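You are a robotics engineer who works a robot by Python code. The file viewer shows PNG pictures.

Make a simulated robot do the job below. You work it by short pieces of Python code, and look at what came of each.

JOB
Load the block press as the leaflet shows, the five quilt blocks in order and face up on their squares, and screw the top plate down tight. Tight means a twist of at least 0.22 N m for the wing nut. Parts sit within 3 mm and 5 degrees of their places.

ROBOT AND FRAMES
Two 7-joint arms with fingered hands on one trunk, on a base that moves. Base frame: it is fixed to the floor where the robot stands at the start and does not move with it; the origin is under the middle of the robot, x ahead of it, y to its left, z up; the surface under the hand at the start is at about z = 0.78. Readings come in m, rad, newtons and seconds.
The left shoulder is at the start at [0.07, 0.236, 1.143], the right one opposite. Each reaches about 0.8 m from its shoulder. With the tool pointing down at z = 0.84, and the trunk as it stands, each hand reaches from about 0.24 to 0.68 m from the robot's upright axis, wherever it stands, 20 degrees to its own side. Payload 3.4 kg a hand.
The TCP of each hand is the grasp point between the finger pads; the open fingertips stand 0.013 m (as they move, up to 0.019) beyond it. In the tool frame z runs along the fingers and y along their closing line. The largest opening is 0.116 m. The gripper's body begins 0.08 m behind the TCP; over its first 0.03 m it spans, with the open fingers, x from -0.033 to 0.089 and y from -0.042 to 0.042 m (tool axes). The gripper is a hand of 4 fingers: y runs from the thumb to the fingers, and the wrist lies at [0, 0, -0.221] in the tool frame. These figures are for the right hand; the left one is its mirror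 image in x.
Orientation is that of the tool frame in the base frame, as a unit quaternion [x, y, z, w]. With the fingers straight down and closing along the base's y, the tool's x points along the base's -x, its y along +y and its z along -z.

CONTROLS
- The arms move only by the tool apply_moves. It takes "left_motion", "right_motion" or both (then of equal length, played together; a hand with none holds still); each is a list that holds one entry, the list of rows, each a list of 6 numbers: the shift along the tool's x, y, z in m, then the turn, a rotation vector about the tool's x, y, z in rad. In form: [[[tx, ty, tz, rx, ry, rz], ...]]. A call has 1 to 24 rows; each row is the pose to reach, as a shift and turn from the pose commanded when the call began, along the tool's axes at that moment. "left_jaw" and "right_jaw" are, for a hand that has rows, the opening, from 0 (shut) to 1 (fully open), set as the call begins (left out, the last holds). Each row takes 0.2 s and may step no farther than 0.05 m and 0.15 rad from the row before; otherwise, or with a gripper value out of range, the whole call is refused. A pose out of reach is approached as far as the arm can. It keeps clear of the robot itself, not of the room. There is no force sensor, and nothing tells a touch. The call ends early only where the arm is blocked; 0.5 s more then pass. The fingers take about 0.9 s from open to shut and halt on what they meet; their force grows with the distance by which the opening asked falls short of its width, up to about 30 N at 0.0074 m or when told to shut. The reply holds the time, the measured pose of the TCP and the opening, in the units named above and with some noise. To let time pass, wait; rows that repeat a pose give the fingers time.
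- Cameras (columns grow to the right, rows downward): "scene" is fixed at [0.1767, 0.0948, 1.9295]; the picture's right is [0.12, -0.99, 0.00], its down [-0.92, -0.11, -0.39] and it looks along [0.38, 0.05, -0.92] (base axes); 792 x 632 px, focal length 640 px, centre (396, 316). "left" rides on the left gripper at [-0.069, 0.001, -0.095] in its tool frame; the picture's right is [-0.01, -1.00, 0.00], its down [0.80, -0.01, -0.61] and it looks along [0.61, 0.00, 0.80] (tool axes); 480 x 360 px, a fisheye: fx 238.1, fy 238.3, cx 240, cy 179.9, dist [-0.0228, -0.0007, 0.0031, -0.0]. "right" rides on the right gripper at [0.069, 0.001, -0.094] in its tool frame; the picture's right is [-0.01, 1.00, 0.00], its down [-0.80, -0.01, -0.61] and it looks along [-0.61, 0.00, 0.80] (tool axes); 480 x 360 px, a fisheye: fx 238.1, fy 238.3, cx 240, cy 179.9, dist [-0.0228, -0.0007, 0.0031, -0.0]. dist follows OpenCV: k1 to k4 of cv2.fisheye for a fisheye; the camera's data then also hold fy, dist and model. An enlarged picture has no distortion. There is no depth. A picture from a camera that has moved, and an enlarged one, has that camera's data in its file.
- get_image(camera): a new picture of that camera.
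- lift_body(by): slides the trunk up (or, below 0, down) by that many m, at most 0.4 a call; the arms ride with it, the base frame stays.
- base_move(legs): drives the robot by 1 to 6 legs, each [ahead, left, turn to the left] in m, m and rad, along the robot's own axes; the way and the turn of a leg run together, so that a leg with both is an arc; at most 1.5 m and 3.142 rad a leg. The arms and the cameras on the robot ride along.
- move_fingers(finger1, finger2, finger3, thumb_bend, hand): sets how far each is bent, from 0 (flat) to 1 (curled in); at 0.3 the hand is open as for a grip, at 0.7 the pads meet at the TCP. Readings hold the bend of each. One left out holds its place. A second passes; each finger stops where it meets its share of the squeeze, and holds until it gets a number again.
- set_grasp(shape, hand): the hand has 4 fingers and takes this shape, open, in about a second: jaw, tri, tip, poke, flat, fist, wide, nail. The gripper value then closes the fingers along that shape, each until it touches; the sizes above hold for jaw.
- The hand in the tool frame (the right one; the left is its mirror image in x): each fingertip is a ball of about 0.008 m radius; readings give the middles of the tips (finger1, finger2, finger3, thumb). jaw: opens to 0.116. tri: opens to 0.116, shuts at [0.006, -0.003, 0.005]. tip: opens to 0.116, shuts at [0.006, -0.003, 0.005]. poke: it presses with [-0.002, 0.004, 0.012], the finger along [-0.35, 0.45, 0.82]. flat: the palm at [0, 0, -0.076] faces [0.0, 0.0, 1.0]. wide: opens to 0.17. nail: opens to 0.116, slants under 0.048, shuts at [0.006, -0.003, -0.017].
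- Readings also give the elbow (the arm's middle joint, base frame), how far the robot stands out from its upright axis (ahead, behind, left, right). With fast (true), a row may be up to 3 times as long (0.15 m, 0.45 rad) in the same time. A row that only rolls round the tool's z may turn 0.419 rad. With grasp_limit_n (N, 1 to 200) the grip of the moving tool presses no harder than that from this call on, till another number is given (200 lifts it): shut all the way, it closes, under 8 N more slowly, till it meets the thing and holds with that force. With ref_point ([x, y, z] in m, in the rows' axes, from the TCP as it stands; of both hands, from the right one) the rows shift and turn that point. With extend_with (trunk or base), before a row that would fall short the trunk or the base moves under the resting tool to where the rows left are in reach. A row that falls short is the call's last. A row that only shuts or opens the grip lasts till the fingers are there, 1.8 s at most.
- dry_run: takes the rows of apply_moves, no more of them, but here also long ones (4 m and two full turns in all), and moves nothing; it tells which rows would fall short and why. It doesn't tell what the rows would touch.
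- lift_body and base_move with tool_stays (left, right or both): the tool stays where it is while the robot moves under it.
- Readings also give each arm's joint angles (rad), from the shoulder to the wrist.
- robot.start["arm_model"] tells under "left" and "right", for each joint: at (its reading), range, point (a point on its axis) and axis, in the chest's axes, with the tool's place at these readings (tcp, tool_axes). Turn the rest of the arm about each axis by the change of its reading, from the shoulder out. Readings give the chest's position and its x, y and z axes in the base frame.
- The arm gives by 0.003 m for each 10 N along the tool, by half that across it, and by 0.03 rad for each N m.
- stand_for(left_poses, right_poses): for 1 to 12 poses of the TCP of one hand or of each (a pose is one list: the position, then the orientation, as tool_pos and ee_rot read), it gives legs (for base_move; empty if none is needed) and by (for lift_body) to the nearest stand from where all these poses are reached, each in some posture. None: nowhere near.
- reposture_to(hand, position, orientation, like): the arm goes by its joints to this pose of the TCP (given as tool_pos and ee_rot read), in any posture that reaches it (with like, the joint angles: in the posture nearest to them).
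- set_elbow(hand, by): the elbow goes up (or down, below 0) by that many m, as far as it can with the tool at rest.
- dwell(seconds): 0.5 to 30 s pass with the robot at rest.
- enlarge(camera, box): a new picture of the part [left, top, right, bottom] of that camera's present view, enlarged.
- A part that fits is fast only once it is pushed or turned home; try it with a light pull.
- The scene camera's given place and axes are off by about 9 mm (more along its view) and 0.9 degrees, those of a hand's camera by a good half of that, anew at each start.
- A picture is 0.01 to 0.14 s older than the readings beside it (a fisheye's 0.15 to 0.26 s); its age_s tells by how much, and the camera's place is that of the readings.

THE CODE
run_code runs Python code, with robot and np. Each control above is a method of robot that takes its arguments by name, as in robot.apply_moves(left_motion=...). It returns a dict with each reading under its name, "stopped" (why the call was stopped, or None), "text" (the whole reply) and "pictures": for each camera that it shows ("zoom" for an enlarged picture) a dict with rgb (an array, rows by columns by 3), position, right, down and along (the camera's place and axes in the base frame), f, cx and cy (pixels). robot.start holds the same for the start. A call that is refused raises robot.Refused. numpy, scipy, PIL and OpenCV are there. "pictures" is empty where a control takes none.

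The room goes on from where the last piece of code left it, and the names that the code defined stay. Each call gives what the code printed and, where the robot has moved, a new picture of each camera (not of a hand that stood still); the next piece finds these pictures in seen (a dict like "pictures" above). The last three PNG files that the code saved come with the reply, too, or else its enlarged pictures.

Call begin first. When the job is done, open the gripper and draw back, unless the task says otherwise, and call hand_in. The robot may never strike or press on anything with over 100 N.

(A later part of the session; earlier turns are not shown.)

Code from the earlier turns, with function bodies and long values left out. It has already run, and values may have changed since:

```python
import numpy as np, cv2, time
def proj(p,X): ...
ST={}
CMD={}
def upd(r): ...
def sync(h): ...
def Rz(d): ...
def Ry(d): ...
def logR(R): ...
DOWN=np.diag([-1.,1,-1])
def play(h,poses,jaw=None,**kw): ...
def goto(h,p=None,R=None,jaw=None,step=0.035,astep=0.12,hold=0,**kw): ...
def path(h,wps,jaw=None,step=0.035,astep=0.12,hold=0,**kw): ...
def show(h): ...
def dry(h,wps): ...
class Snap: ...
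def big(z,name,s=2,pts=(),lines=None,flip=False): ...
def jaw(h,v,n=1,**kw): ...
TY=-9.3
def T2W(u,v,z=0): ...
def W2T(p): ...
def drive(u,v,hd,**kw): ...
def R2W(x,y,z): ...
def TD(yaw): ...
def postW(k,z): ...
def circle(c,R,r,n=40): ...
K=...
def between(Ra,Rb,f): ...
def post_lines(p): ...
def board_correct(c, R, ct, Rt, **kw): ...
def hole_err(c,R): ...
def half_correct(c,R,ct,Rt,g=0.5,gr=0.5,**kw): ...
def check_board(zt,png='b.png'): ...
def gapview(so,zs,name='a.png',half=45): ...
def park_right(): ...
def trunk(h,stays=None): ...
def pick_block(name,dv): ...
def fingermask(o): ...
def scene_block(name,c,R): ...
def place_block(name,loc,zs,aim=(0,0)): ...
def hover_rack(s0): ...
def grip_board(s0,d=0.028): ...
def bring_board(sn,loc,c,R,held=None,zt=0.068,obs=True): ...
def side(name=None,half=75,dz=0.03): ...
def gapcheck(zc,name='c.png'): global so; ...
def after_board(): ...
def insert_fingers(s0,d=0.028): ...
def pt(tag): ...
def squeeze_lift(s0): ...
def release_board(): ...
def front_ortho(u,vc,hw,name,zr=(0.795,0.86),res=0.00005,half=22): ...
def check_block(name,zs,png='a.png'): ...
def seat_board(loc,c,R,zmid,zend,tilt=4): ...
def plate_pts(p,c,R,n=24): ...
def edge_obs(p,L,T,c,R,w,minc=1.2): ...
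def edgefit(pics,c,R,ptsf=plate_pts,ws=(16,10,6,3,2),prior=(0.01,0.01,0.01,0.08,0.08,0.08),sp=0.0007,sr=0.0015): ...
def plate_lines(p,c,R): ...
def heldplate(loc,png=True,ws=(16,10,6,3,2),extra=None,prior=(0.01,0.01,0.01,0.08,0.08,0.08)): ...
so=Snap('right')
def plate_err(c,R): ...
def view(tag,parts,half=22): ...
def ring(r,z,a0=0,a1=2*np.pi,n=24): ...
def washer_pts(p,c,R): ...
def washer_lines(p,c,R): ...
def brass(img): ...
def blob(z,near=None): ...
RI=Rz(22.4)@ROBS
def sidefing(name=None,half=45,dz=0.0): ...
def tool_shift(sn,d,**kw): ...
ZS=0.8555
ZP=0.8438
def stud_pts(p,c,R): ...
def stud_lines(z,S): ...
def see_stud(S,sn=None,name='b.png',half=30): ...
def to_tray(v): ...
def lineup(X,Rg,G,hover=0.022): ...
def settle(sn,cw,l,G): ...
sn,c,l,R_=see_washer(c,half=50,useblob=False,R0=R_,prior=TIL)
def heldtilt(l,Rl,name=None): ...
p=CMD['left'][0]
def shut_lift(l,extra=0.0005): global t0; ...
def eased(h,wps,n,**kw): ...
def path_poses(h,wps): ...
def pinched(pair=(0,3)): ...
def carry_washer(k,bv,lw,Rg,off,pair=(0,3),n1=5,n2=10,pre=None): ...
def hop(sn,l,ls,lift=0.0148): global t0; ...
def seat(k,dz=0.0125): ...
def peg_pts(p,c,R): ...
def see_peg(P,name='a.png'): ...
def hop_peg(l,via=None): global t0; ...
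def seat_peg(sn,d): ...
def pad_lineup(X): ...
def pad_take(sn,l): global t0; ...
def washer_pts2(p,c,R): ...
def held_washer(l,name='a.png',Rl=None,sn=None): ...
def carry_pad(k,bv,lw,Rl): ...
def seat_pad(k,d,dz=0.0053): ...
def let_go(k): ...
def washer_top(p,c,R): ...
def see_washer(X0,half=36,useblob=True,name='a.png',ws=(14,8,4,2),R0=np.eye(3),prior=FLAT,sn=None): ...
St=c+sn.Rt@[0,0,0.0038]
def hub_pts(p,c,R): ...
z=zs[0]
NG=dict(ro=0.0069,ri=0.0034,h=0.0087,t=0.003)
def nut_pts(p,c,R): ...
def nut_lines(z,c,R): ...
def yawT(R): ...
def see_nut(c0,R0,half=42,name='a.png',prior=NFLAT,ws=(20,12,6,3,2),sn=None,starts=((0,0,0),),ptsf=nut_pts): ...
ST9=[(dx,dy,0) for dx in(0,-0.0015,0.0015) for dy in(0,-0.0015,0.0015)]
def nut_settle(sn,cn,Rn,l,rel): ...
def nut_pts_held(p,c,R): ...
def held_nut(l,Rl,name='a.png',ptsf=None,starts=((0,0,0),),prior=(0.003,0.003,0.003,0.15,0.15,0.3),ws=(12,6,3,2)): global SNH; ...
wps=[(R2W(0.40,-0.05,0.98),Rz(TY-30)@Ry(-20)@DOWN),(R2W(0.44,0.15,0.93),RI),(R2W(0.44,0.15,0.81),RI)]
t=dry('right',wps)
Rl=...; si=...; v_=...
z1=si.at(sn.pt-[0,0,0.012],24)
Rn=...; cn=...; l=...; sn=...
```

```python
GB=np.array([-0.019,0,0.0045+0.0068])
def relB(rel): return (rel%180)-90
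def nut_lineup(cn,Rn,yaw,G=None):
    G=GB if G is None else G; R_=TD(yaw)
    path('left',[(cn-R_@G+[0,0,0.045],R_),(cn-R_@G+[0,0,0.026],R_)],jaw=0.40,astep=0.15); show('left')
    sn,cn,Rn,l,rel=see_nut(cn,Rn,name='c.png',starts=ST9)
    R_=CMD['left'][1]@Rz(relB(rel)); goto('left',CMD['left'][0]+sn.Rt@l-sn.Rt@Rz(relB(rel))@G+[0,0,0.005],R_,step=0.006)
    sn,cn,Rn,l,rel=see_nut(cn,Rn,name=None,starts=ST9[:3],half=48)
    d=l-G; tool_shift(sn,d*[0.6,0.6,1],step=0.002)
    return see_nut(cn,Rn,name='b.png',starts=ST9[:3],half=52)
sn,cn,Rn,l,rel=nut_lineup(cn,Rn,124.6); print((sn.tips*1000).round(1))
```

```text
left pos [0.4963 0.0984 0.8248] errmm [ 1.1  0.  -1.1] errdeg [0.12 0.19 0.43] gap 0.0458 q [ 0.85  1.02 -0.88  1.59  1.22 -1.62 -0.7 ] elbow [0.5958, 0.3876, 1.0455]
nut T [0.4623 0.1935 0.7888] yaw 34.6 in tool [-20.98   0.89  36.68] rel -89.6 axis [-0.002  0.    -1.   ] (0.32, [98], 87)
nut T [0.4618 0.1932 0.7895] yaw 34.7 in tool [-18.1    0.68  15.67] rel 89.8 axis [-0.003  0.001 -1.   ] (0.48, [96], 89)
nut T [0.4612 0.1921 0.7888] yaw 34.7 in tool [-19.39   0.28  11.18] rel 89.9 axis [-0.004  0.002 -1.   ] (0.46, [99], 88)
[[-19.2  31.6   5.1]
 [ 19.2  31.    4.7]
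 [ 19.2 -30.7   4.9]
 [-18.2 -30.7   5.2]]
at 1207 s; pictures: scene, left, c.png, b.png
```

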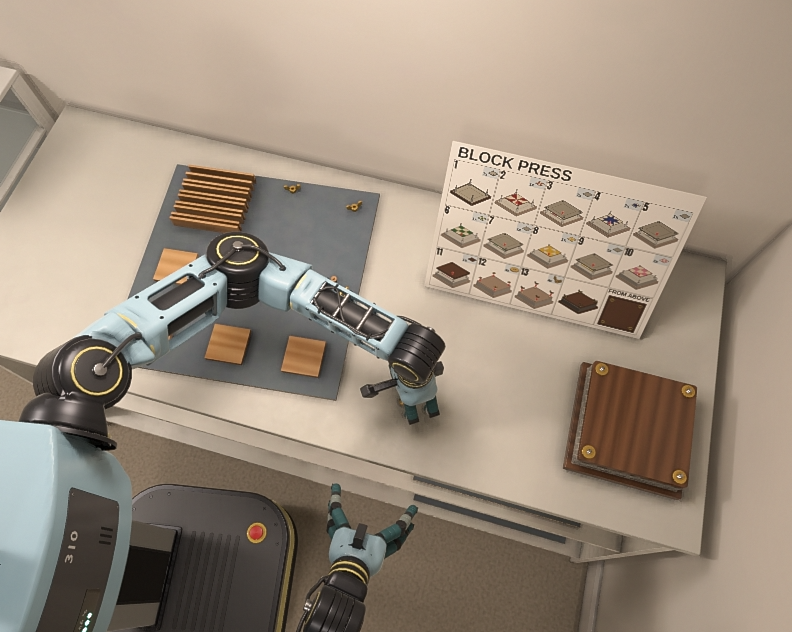

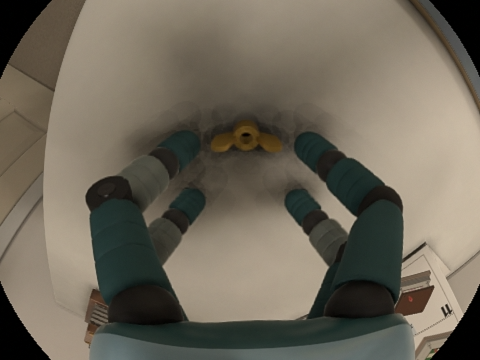

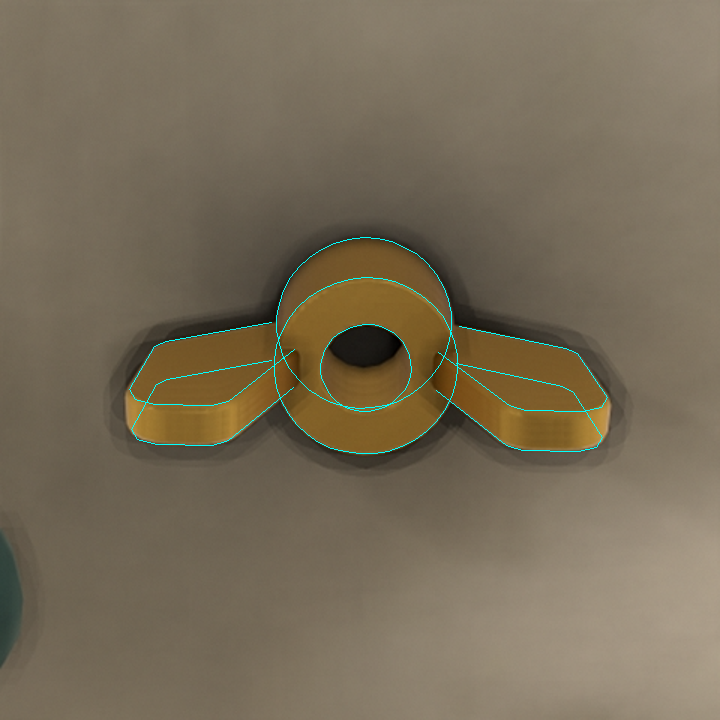

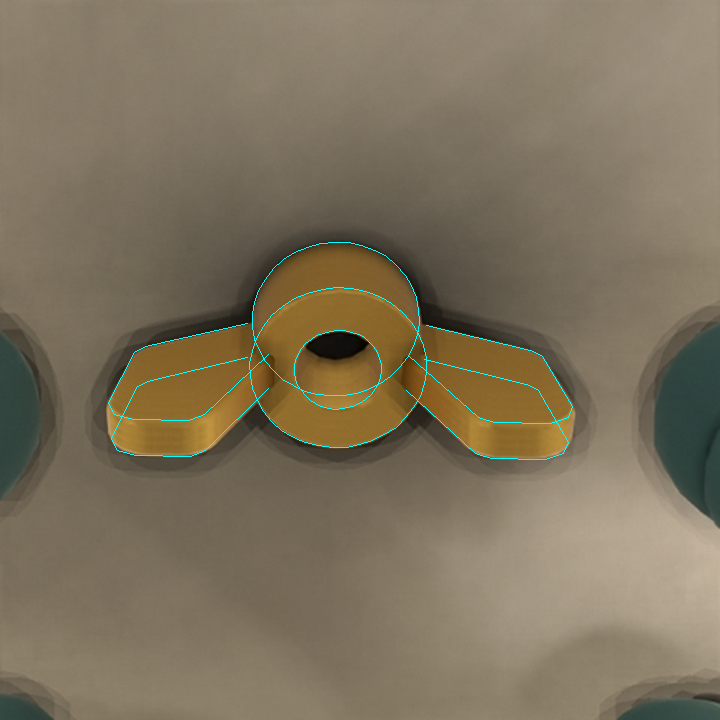

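```python
def nut_pts_B(p,c,R):
    P,T=nut_pts(p,c,R); k=np.abs(P[:,0])<0.0135; return P[k],T[k]
def held_nut(l,Rl,name='a.png',starts=((0,0,0),),prior=(0.003,0.003,0.003,0.15,0.15,0.3),ws=(10,6,3,2),half=52):
    sn=Snap('left')
    _,c,R,l,rel=see_nut(sn.pt+sn.Rt@l,sn.Rt@Rl,sn=sn,prior=prior,ws=ws,starts=starts,ptsf=nut_pts_B,name=name,half=half); print('   tips',(sn.tips[:,1:]*1000).round(1).ravel(),ST['clock'])
    return sn,c,l,sn.Rt.T@R
Rl=sn.Rt.T@Rn
jaw('left',0.0,1,grasp_limit_n=8); upd(robot.dwell(seconds=0.6)); pt('shut')
goto('left',CMD['left'][0]+[0,0,0.003],step=0.0015)
sn,c,l,Rl=held_nut(l,Rl,'b.png',starts=ST9[:3]); upd(robot.dwell(seconds=7)); sn,c,l,Rl=held_nut(l,Rl,None); upd(robot.dwell(seconds=7)); sn,c,l,Rl=held_nut(l,Rl)
```

```text
shut [0.58, 0.7, 0.7, 0.59] [ 26.    4.6   7.4   5.   -6.2   4.6 -23.7   3.3]
nut T [0.4622 0.1921 0.7926] yaw 34.6 in tool [-19.05   1.21  10.04] rel 89.9 axis [-0.014  0.023 -1.   ] (0.33, [79], 77)
   tips [ 23.9   3.9   5.6   3.1  -6.4   4.2 -21.    4.2] 1210.8
nut T [0.4621 0.1921 0.7925] yaw 34.7 in tool [-19.06   1.22  10.05] rel 89.9 axis [-0.014  0.024 -1.   ] (0.35, [79], 75)
   tips [ 23.9   3.9   5.6   3.1  -6.4   4.2 -21.    4.2] 1218.3
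nut T [0.4618 0.192  0.7927] yaw 34.6 in tool [-19.09   1.49   9.88] rel 89.9 axis [-0.015  0.043 -0.999] (0.31, [78], 75)
   tips [ 25.5   4.5   5.6   3.1  -6.4   4.2 -21.    4.2] 1225.8
at 1226 s; pictures: scene, left, b.png, a.png
```

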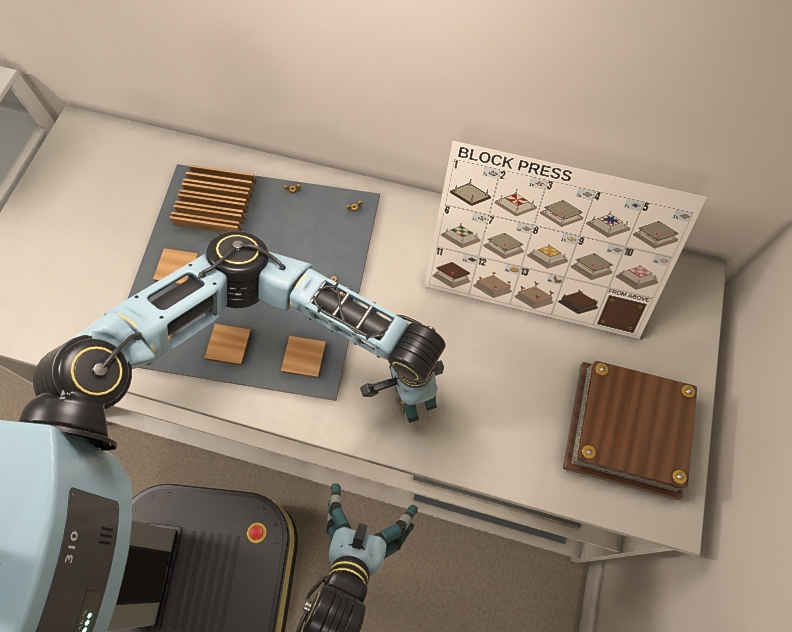

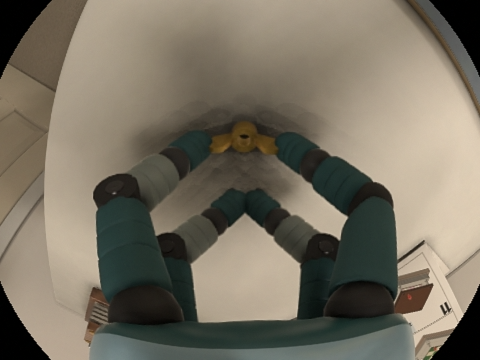

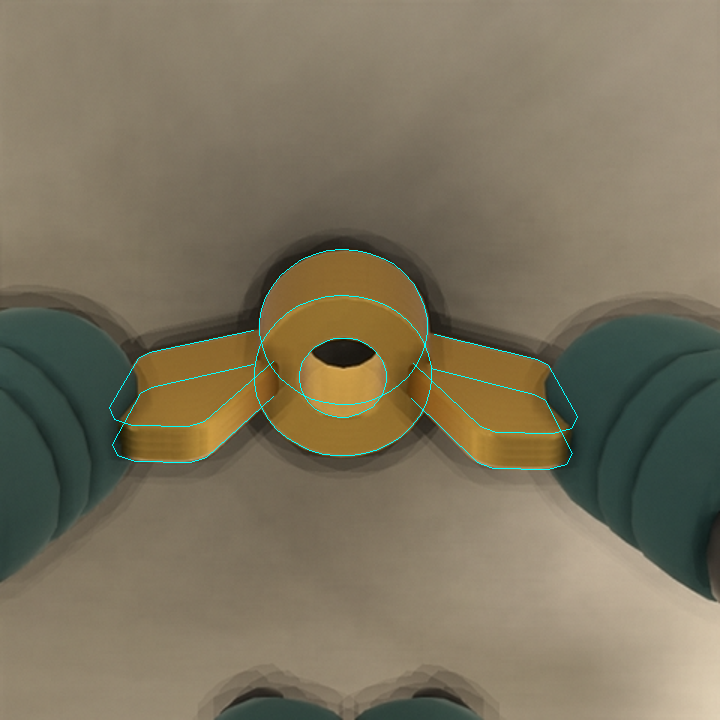

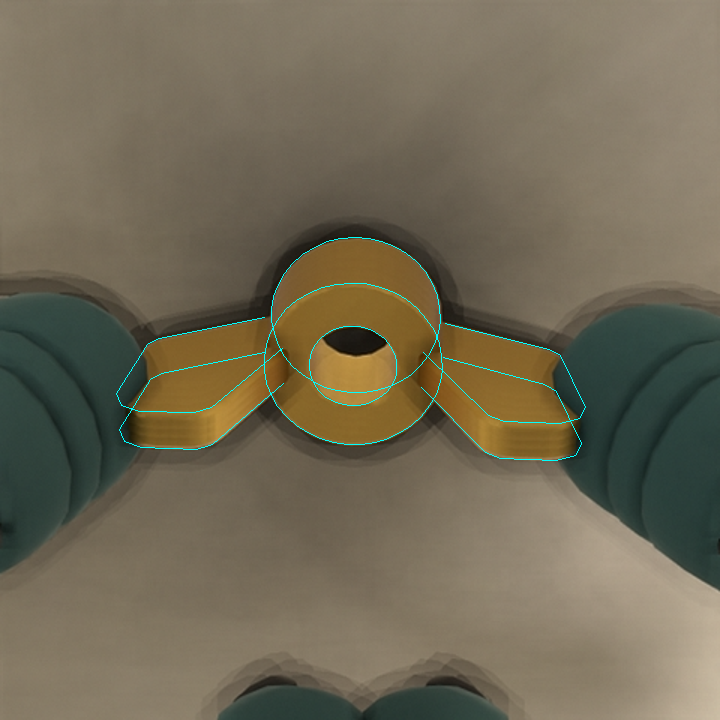

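```python
eased('left',[(CMD['left'][0]+[0,0,0.02],None)],4)
eased('left',[(T2W(0.50,0.36,0.84),TD(215))],16)
goto('right',R2W(0.44,0.18,0.852),RI)
drive(0.04,0.22,-80); show('right'); so=Snap('right'); print(W2T(so.F['position']))
K='NL'; St=postW(K,ZS); R_=TD(280); lb=l+Rl@[0,0,-NG['h']]; pe=St-R_@lb+[0,0,0.012]; p=CMD['left'][0]
eased('left',[(np.r_[p[:2],pe[2]+0.005],TD(230))],6); eased('left',[(pe+[0,0,0.005],R_),(pe,R_)],14); show('left')
sn,c,l,Rl=held_nut(l,Rl,'b.png',starts=ST9[:3])
z=sn.at(St,40); big(z,'c.png',1.5,lines=stud_lines(z,St))
def obs(k=None,name='a.png',half=26,dz=0.006,lines=None):
    z=so.at(postW(k or K,ZS+dz),half)
    if name: big(z,name,2,flip=True,lines=lines(z) if lines else None)
    return z
z=obs(lines=lambda z:stud_lines(z,St)+nut_lines(z,c,sn.Rt@Rl))
```

```text
Traceback (most recent call last):
  File "code174", line 2, in <module>
    eased('left',[(T2W(0.50,0.36,0.84),TD(215))],16)
    ~~~~~^^^^^^^^^^^^^^^^^^^^^^^^^^^^^^^^^^^^^^^^^^^
Refused: row 8 steps farther than a row can; nothing moved
at 1227 s; pictures: scene, left
```

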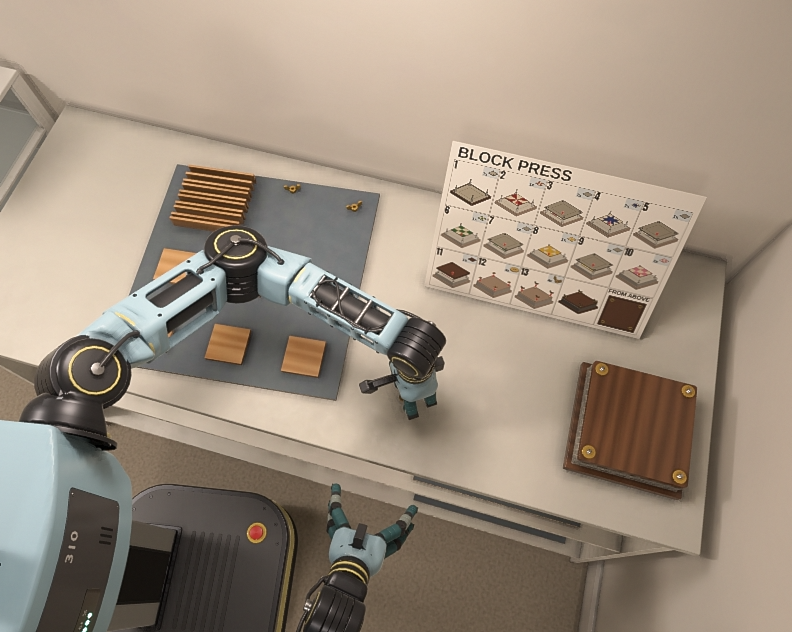

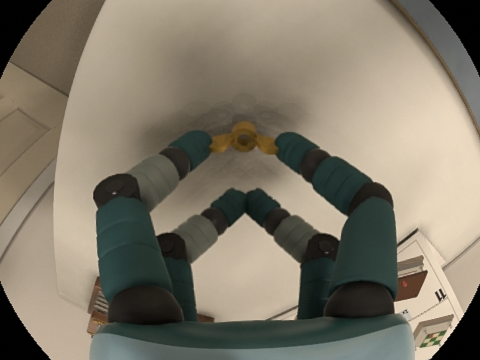

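```python
code='''
def eased(h,wps,n,**kw):
    p0,R0=CMD[h]; P=[(p0,R0)]+path_poses(h,wps); s=np.r_[0,np.cumsum([max(np.linalg.norm(b[0]-a[0]),0.3*np.linalg.norm(logR(a[1].T@b[1]))) for a,b in zip(P,P[1:])])]
    n=max(n,int(np.ceil(s[-1]*np.pi/2/0.043))); out=[]
    for t in (1-np.cos(np.pi*np.arange(1,n+1)/n))/2*s[-1]:
        i=min(np.searchsorted(s,t,'right')-1,len(P)-2); f=(t-s[i])/max(s[i+1]-s[i],1e-9)
        out.append((P[i][0]+f*(P[i+1][0]-P[i][0]),between(P[i][1],P[i+1][1],f)))
    return play(h,out,**kw)
def obs(k=None,name='a.png',half=26,dz=0.006,lines=None):
    z=so.at(postW(k or K,ZS+dz),half)
    if name: big(z,name,2,flip=True,lines=lines(z) if lines else None)
    return z
'''
open('/workdir/runs/start0/lib10.py','a').write(code); exec(code)
eased('left',[(T2W(0.50,0.37,0.84),TD(215))],16)
goto('right',R2W(0.44,0.18,0.852),RI)
drive(0.04,0.22,-80); show('right'); so=Snap('right'); print(W2T(so.F['position']))
K='NL'; St=postW(K,ZS); R_=TD(280); lb=l+Rl@[0,0,-NG['h']]; pe=St-R_@lb+[0,0,0.012]; p=CMD['left'][0]
eased('left',[(np.r_[p[:2],pe[2]+0.005],TD(230))],6); eased('left',[(pe+[0,0,0.005],R_),(pe,R_)],14); show('left')
sn,c,l,Rl=held_nut(l,Rl,'b.png',starts=ST9[:3])
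z=sn.at(St,40); big(z,'c.png',1.5,lines=stud_lines(z,St))
z=obs(lines=lambda z:stud_lines(z,St)+nut_lines(z,c,sn.Rt@Rl))
```

```text
base T [  0.0437   0.2235 -80.3448] out [0.518, 0.263, 0.572, 0.331]
right pos [ 0.2584 -0.2246  0.8538] errmm [0. 0. 0.] errdeg [0. 0. 0.] gap 0.1159 q [ 1.08  0.24 -1.45  1.6  -1.95  0.74  1.44] elbow [-0.1976, -0.1004, 1.0151]
[ 0.1792 -0.1794  0.8636]
left pos [ 0.4181 -0.1869  0.8853] errmm [ 2.2 -2.6 -0.8] errdeg [-0.    0.16 -0.13] gap 0.0196 q [ 0.63  1.31 -0.64  2.07  1.38 -1.68  2.22] elbow [0.5704, 0.0774, 1.0786]
nut T [ 0.4469 -0.136   0.8764] yaw -170.0 in tool [-19.1    1.29   8.62] rel -90.0 axis [-0.021  0.011 -1.   ] (0.26, [80], 72)
   tips [ 24.3   4.5   5.6   3.1  -6.4   4.2 -21.    4.2] 1240.6
at 1241 s; pictures: scene, right, left, b.png, c.png, a.png
```

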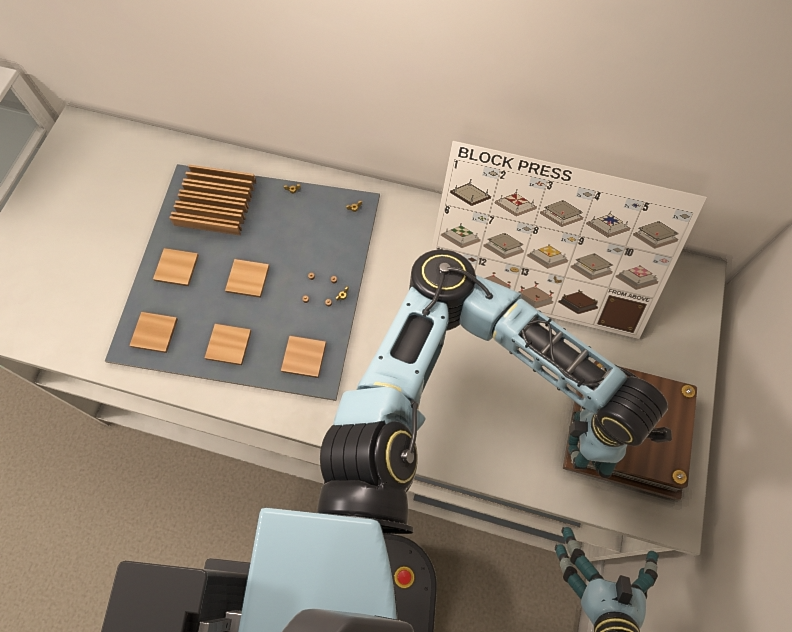

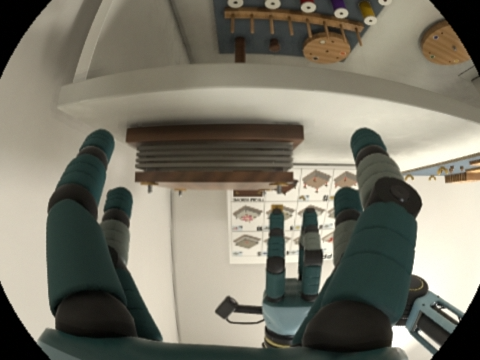

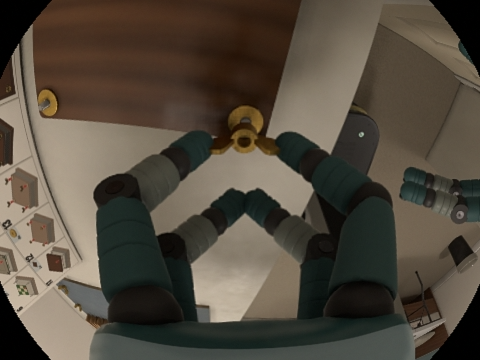

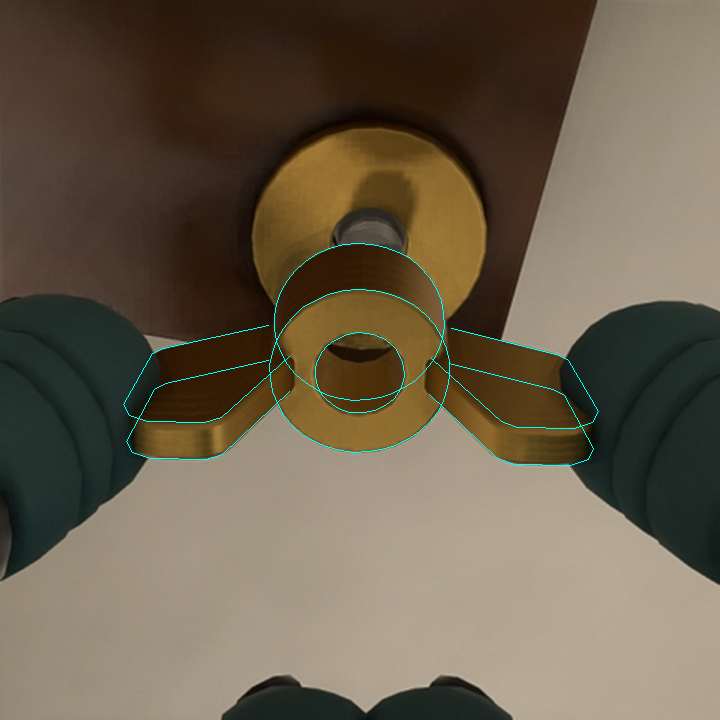

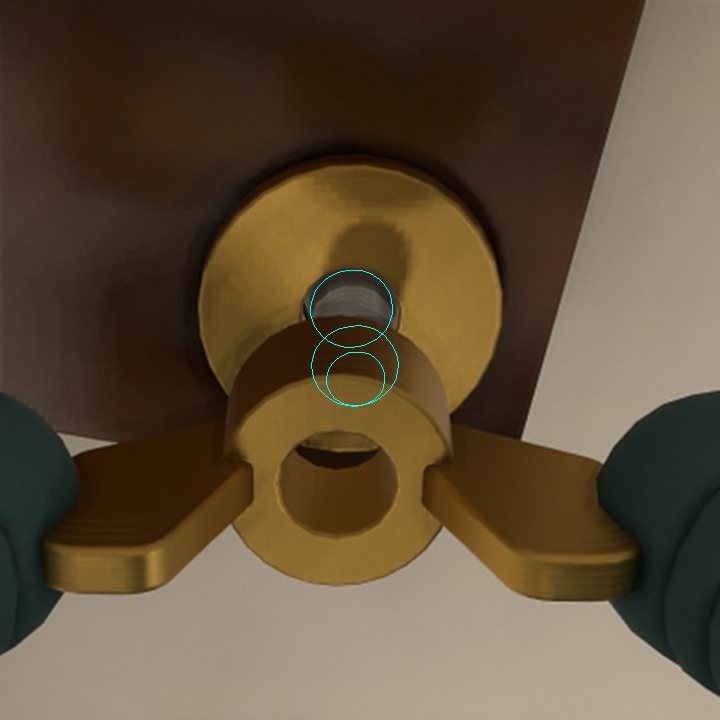

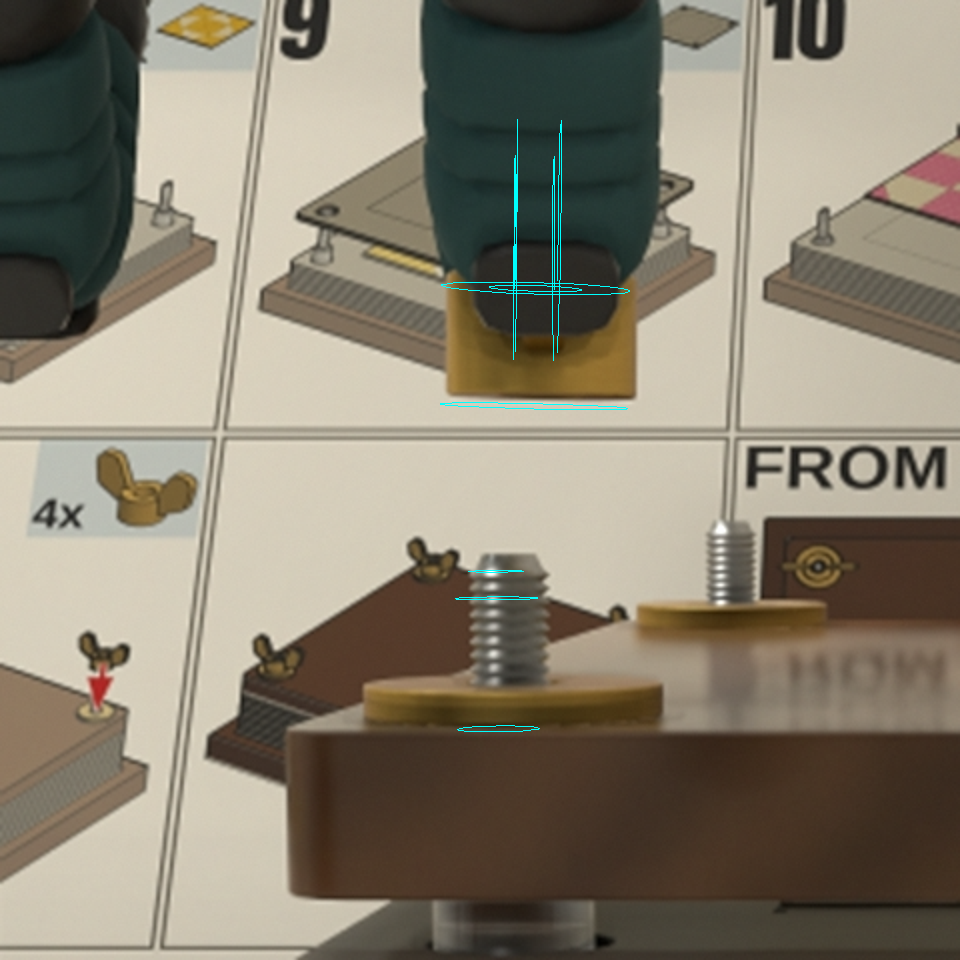

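```python
def nb(sn,l,Rl): return sn.pt+sn.Rt@(l+Rl@[0,0,-NG['h']])
print(W2T(nb(sn,l,Rl)-St)*1000)
eased('left',[(CMD['left'][0]+T2W(-0.0022,0.0024,-0.003),None),(CMD['left'][0]+T2W(-0.0022,0.0024,-0.0095),None)],6)
def look(lines=True):
    global sn,c,l,Rl
    sn,c,l,Rl=held_nut(l,Rl,None); St=postW(K,ZS); print('bottom - stud',(W2T(nb(sn,l,Rl)-St)*1000).round(2))
    z=sn.at(St,36); B=nb(sn,l,Rl)
    Q=np.r_[B[:2],ZP+0.002]
    big(z,'b.png',2,lines=nut_lines(z,c,sn.Rt@Rl)+[proj(z,circle(Q,np.eye(3),r)) for r in(0.003,0.011)])
    obs(half=20)
look()
```

```text
[ 2.087  -2.6867 12.1938]
nut T [ 0.4445 -0.133   0.8673] yaw -170.3 in tool [-19.1    1.25   8.53] rel -89.8 axis [-0.02  0.01 -1.  ] (0.29, [80], 70)
   tips [ 24.3   4.5   5.6   3.1  -6.4   4.2 -21.    4.2] 1242.7
bottom - stud [-0.3   0.28  3.13]
at 1243 s; pictures: scene, left, b.png, a.png
```

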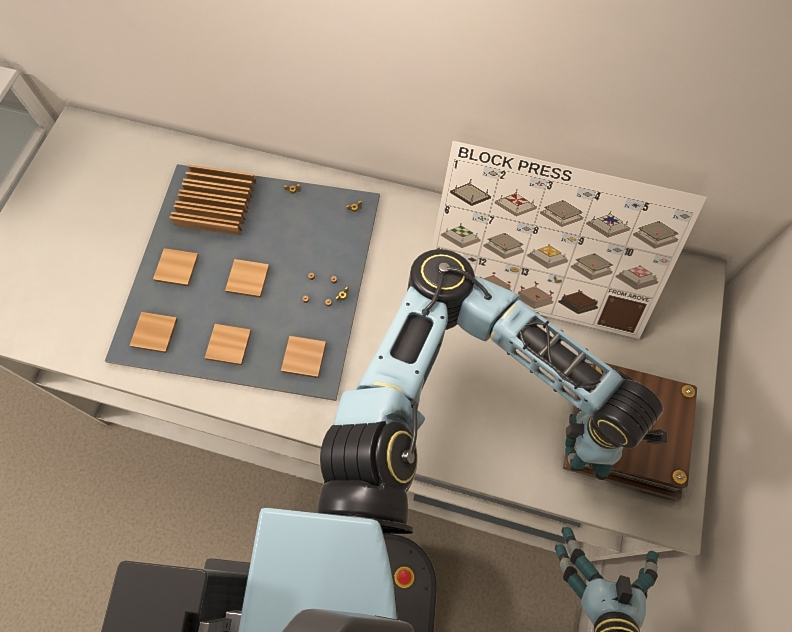

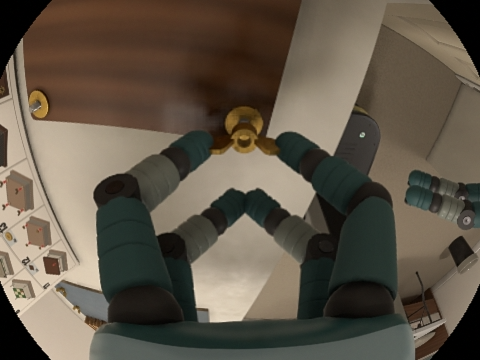

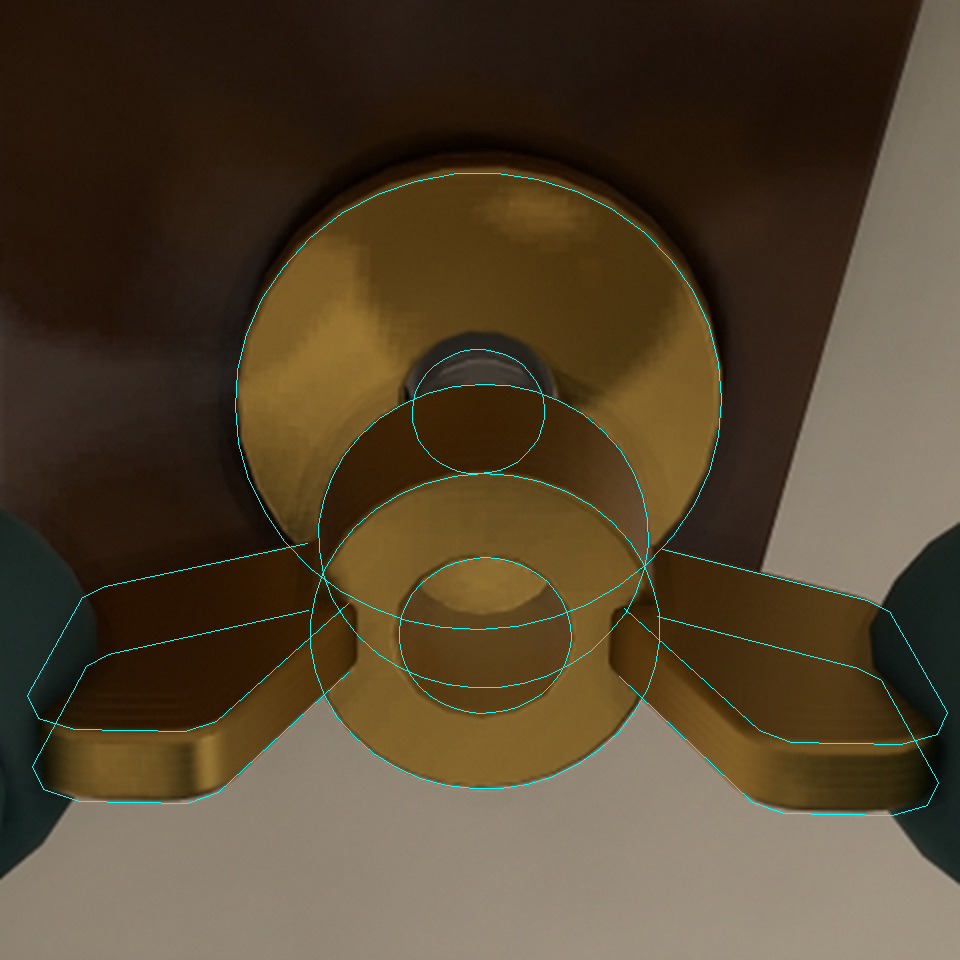

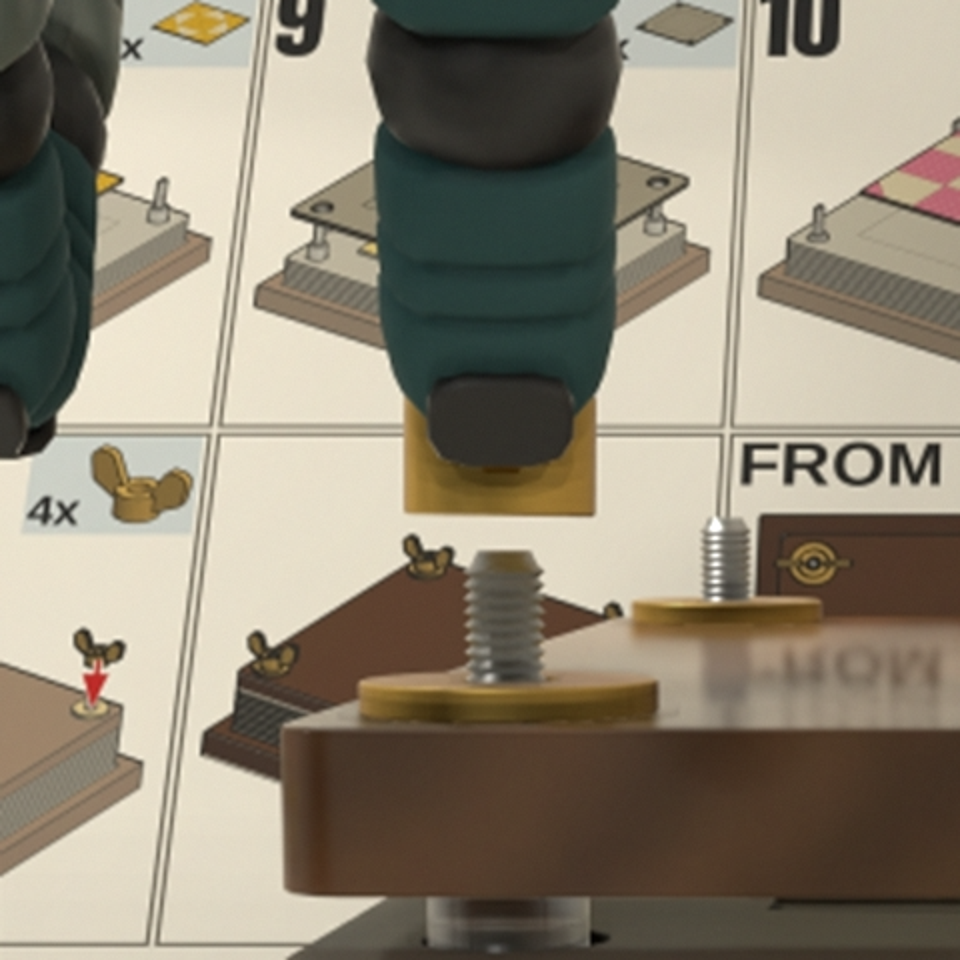

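```python
goto('left',CMD['left'][0]+T2W(0,-0.0003,-0.0047),step=0.001); look(); show('left')
```

```text
nut T [ 0.4442 -0.1333  0.8625] yaw -170.4 in tool [-19.24   1.27   8.38] rel -89.6 axis [-0.007  0.009 -1.   ] (0.31, [79], 67)
   tips [ 24.3   4.5   5.6   3.1  -6.4   4.2 -21.    4.2] 1244.4
bottom - stud [-0.53 -0.09 -1.72]
left pos [ 0.4151 -0.184   0.871 ] errmm [ 1.  -2.1 -0.9] errdeg [-0.    0.16 -0.05] gap 0.0196 q [ 0.6   1.31 -0.65  2.08  1.36 -1.64  2.23] elbow [0.5751, 0.0767, 1.081]
at 1244 s; pictures: scene, left, b.png, a.png
```

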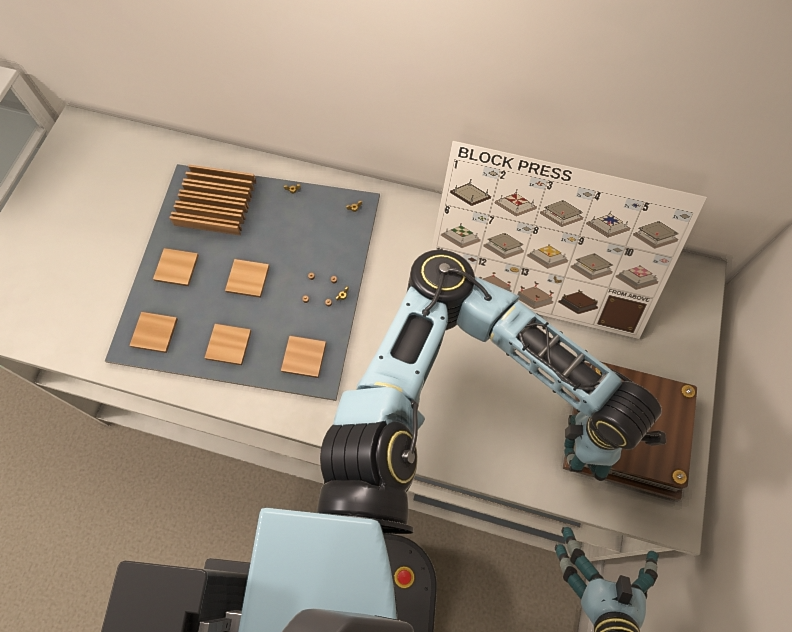

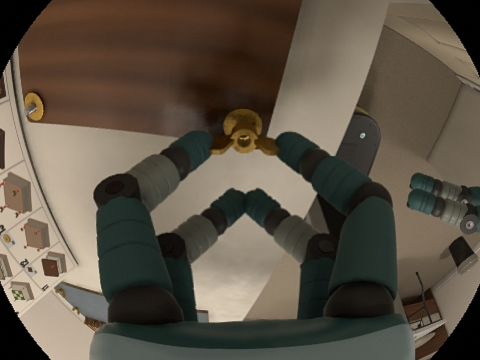

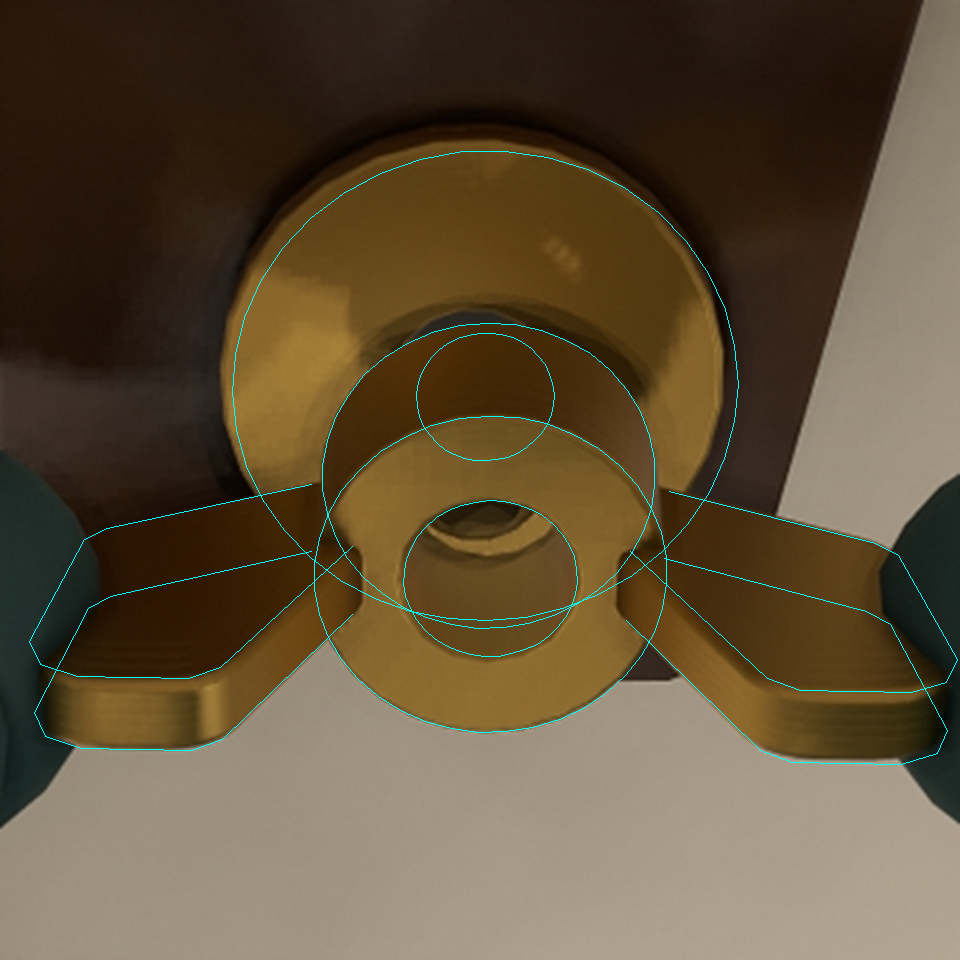

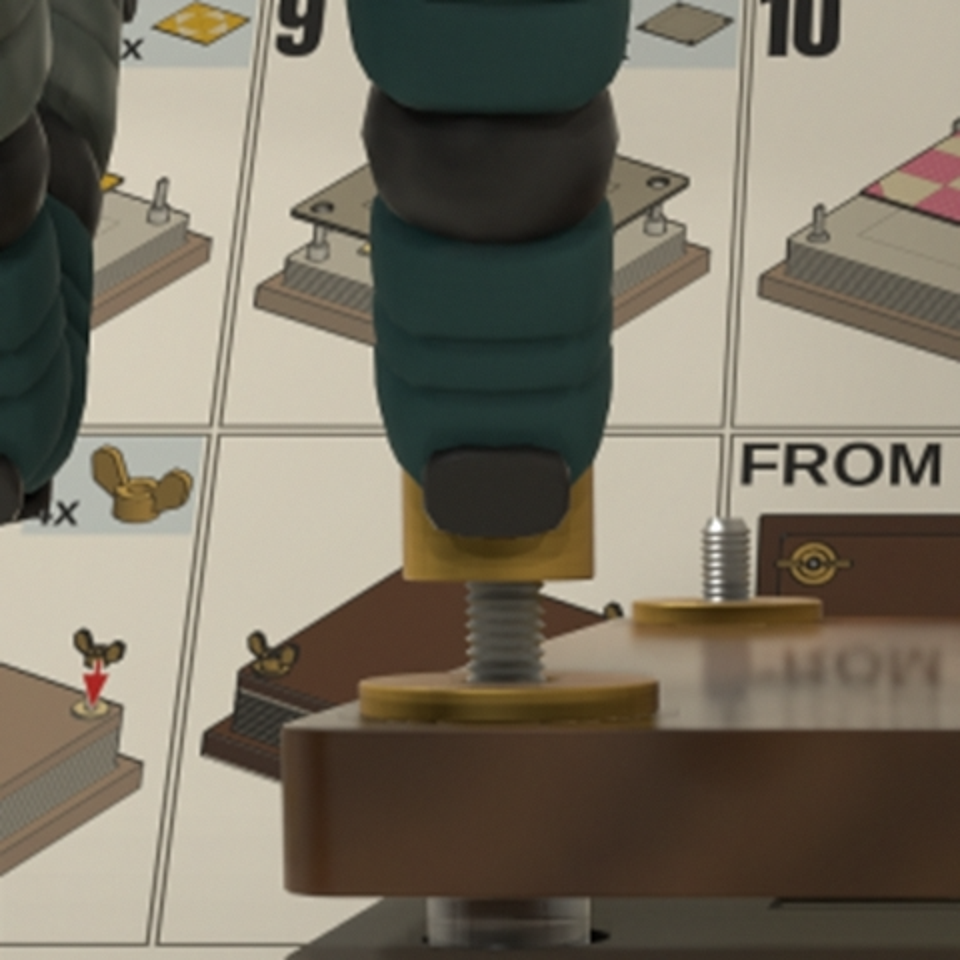

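```python
goto('left',CMD['left'][0]+T2W(0.0005,-0.0005,-0.0015),step=0.0006); look(); show('left')
```

```text
nut T [ 0.4444 -0.1339  0.8613] yaw -170.2 in tool [-18.9    1.25   8.42] rel -89.8 axis [-0.054  0.012 -0.998] (0.26, [78], 63)
   tips [ 24.3   4.5   5.6   3.1  -6.4   4.2 -21.    4.2] 1245.6
bottom - stud [-0.42 -0.27 -2.85]
left pos [ 0.4156 -0.1852  0.869 ] errmm [ 1.1 -2.7 -1.4] errdeg [-0.    0.16 -0.05] gap 0.0196 q [ 0.6   1.31 -0.65  2.07  1.36 -1.64  2.22] elbow [0.5739, 0.0772, 1.0786]
at 1246 s; pictures: scene, b.png, a.png
```

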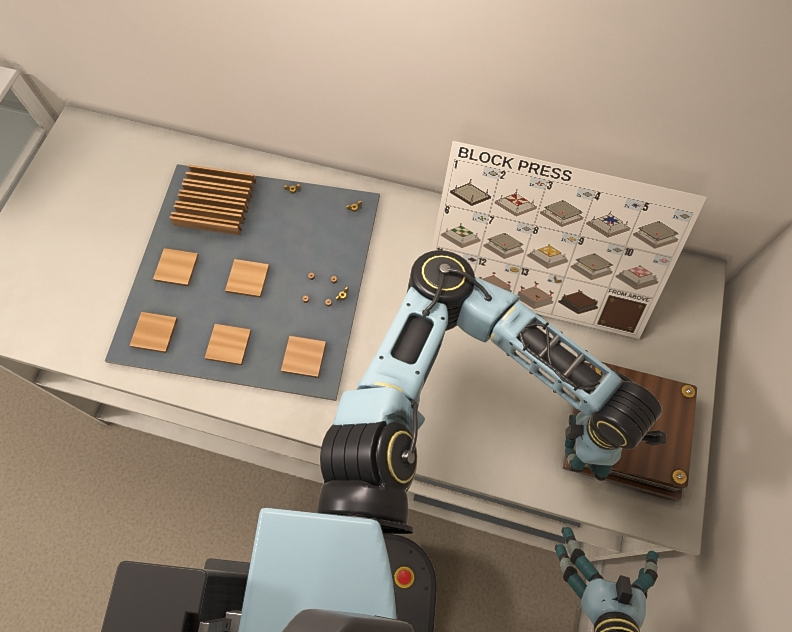

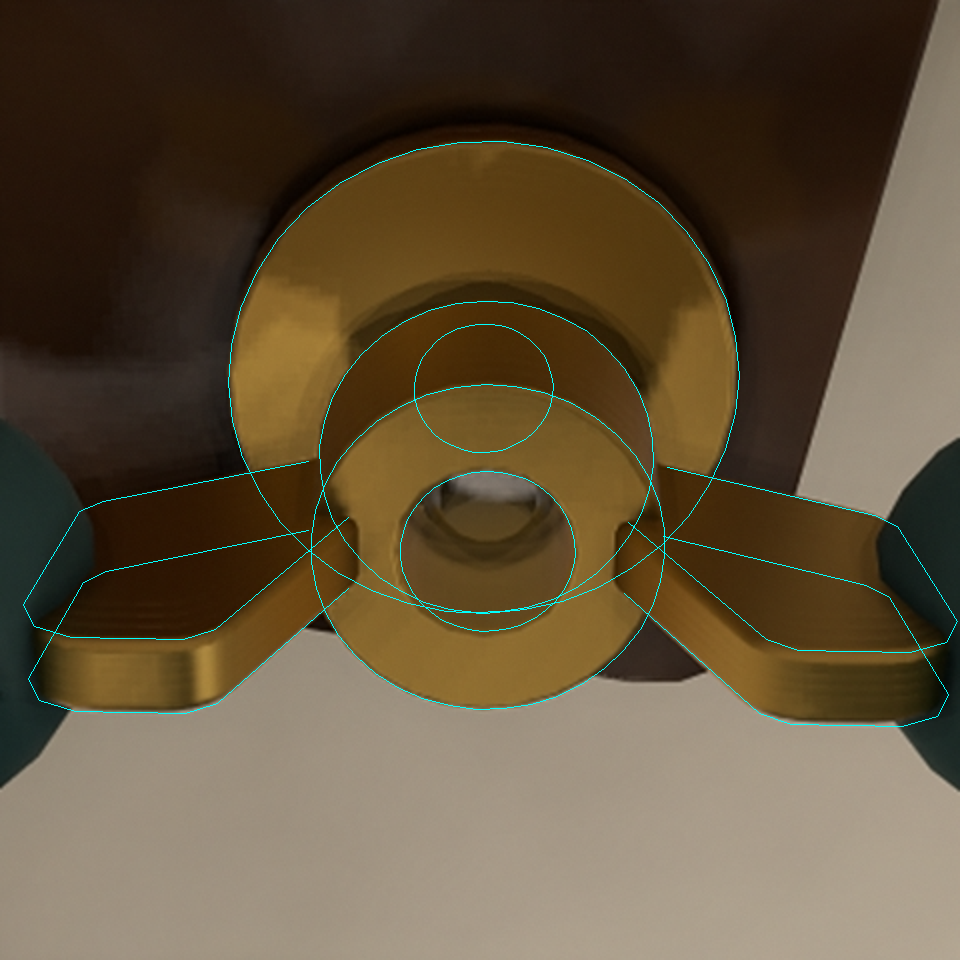

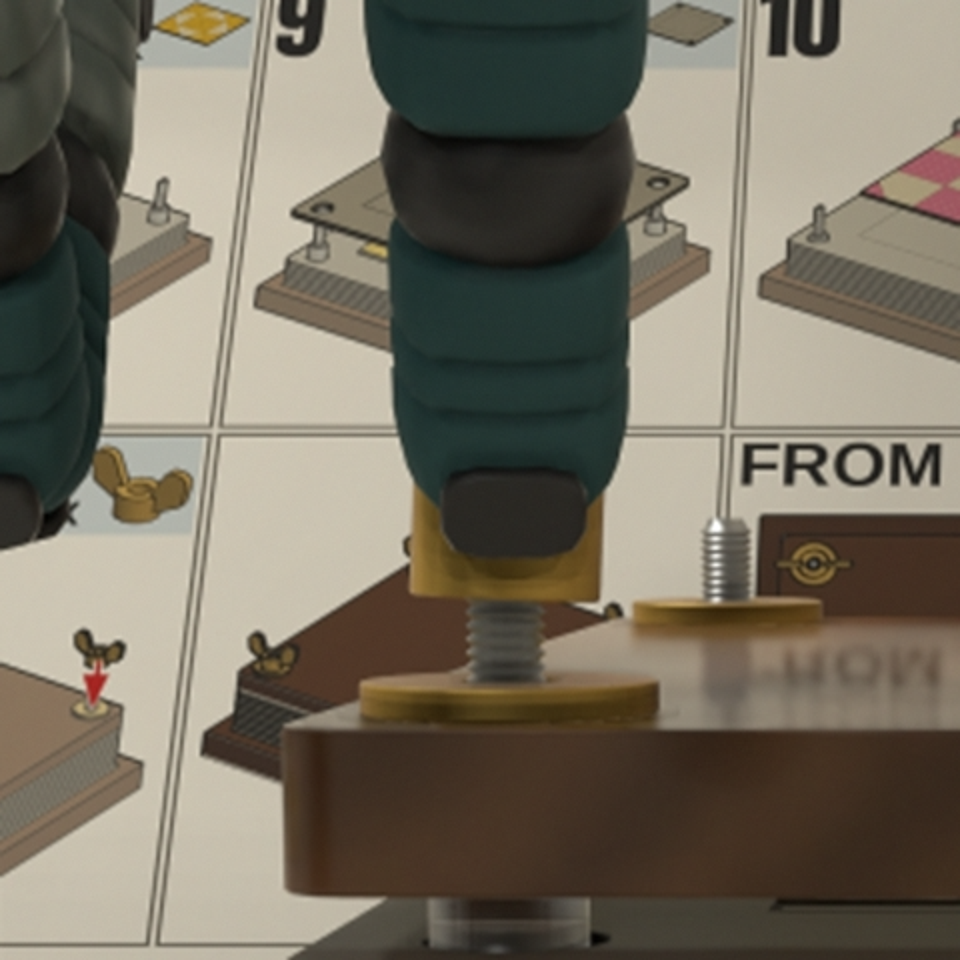

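```python
goto('left',CMD['left'][0]+T2W(0,0.0004,-0.0012),step=0.0005); look(); show('left')
```

```text
nut T [ 0.4449 -0.133   0.859 ] yaw -170.2 in tool [-18.99   1.09   8.01] rel -89.8 axis [-0.003 -0.005 -1.   ] (0.25, [77], 63)
   tips [ 24.3   4.5   5.6   3.1  -6.4   4.2 -21.    4.2] 1246.9
bottom - stud [ 0.26  0.25 -5.16]
left pos [ 0.4155 -0.1837  0.8685] errmm [ 0.9 -1.6 -0.7] errdeg [ 0.    0.   -0.05] gap 0.0197 q [ 0.59  1.31 -0.66  2.07  1.35 -1.63  2.22] elbow [0.5739, 0.0772, 1.0786]
at 1247 s; pictures: scene, b.png, a.png
```

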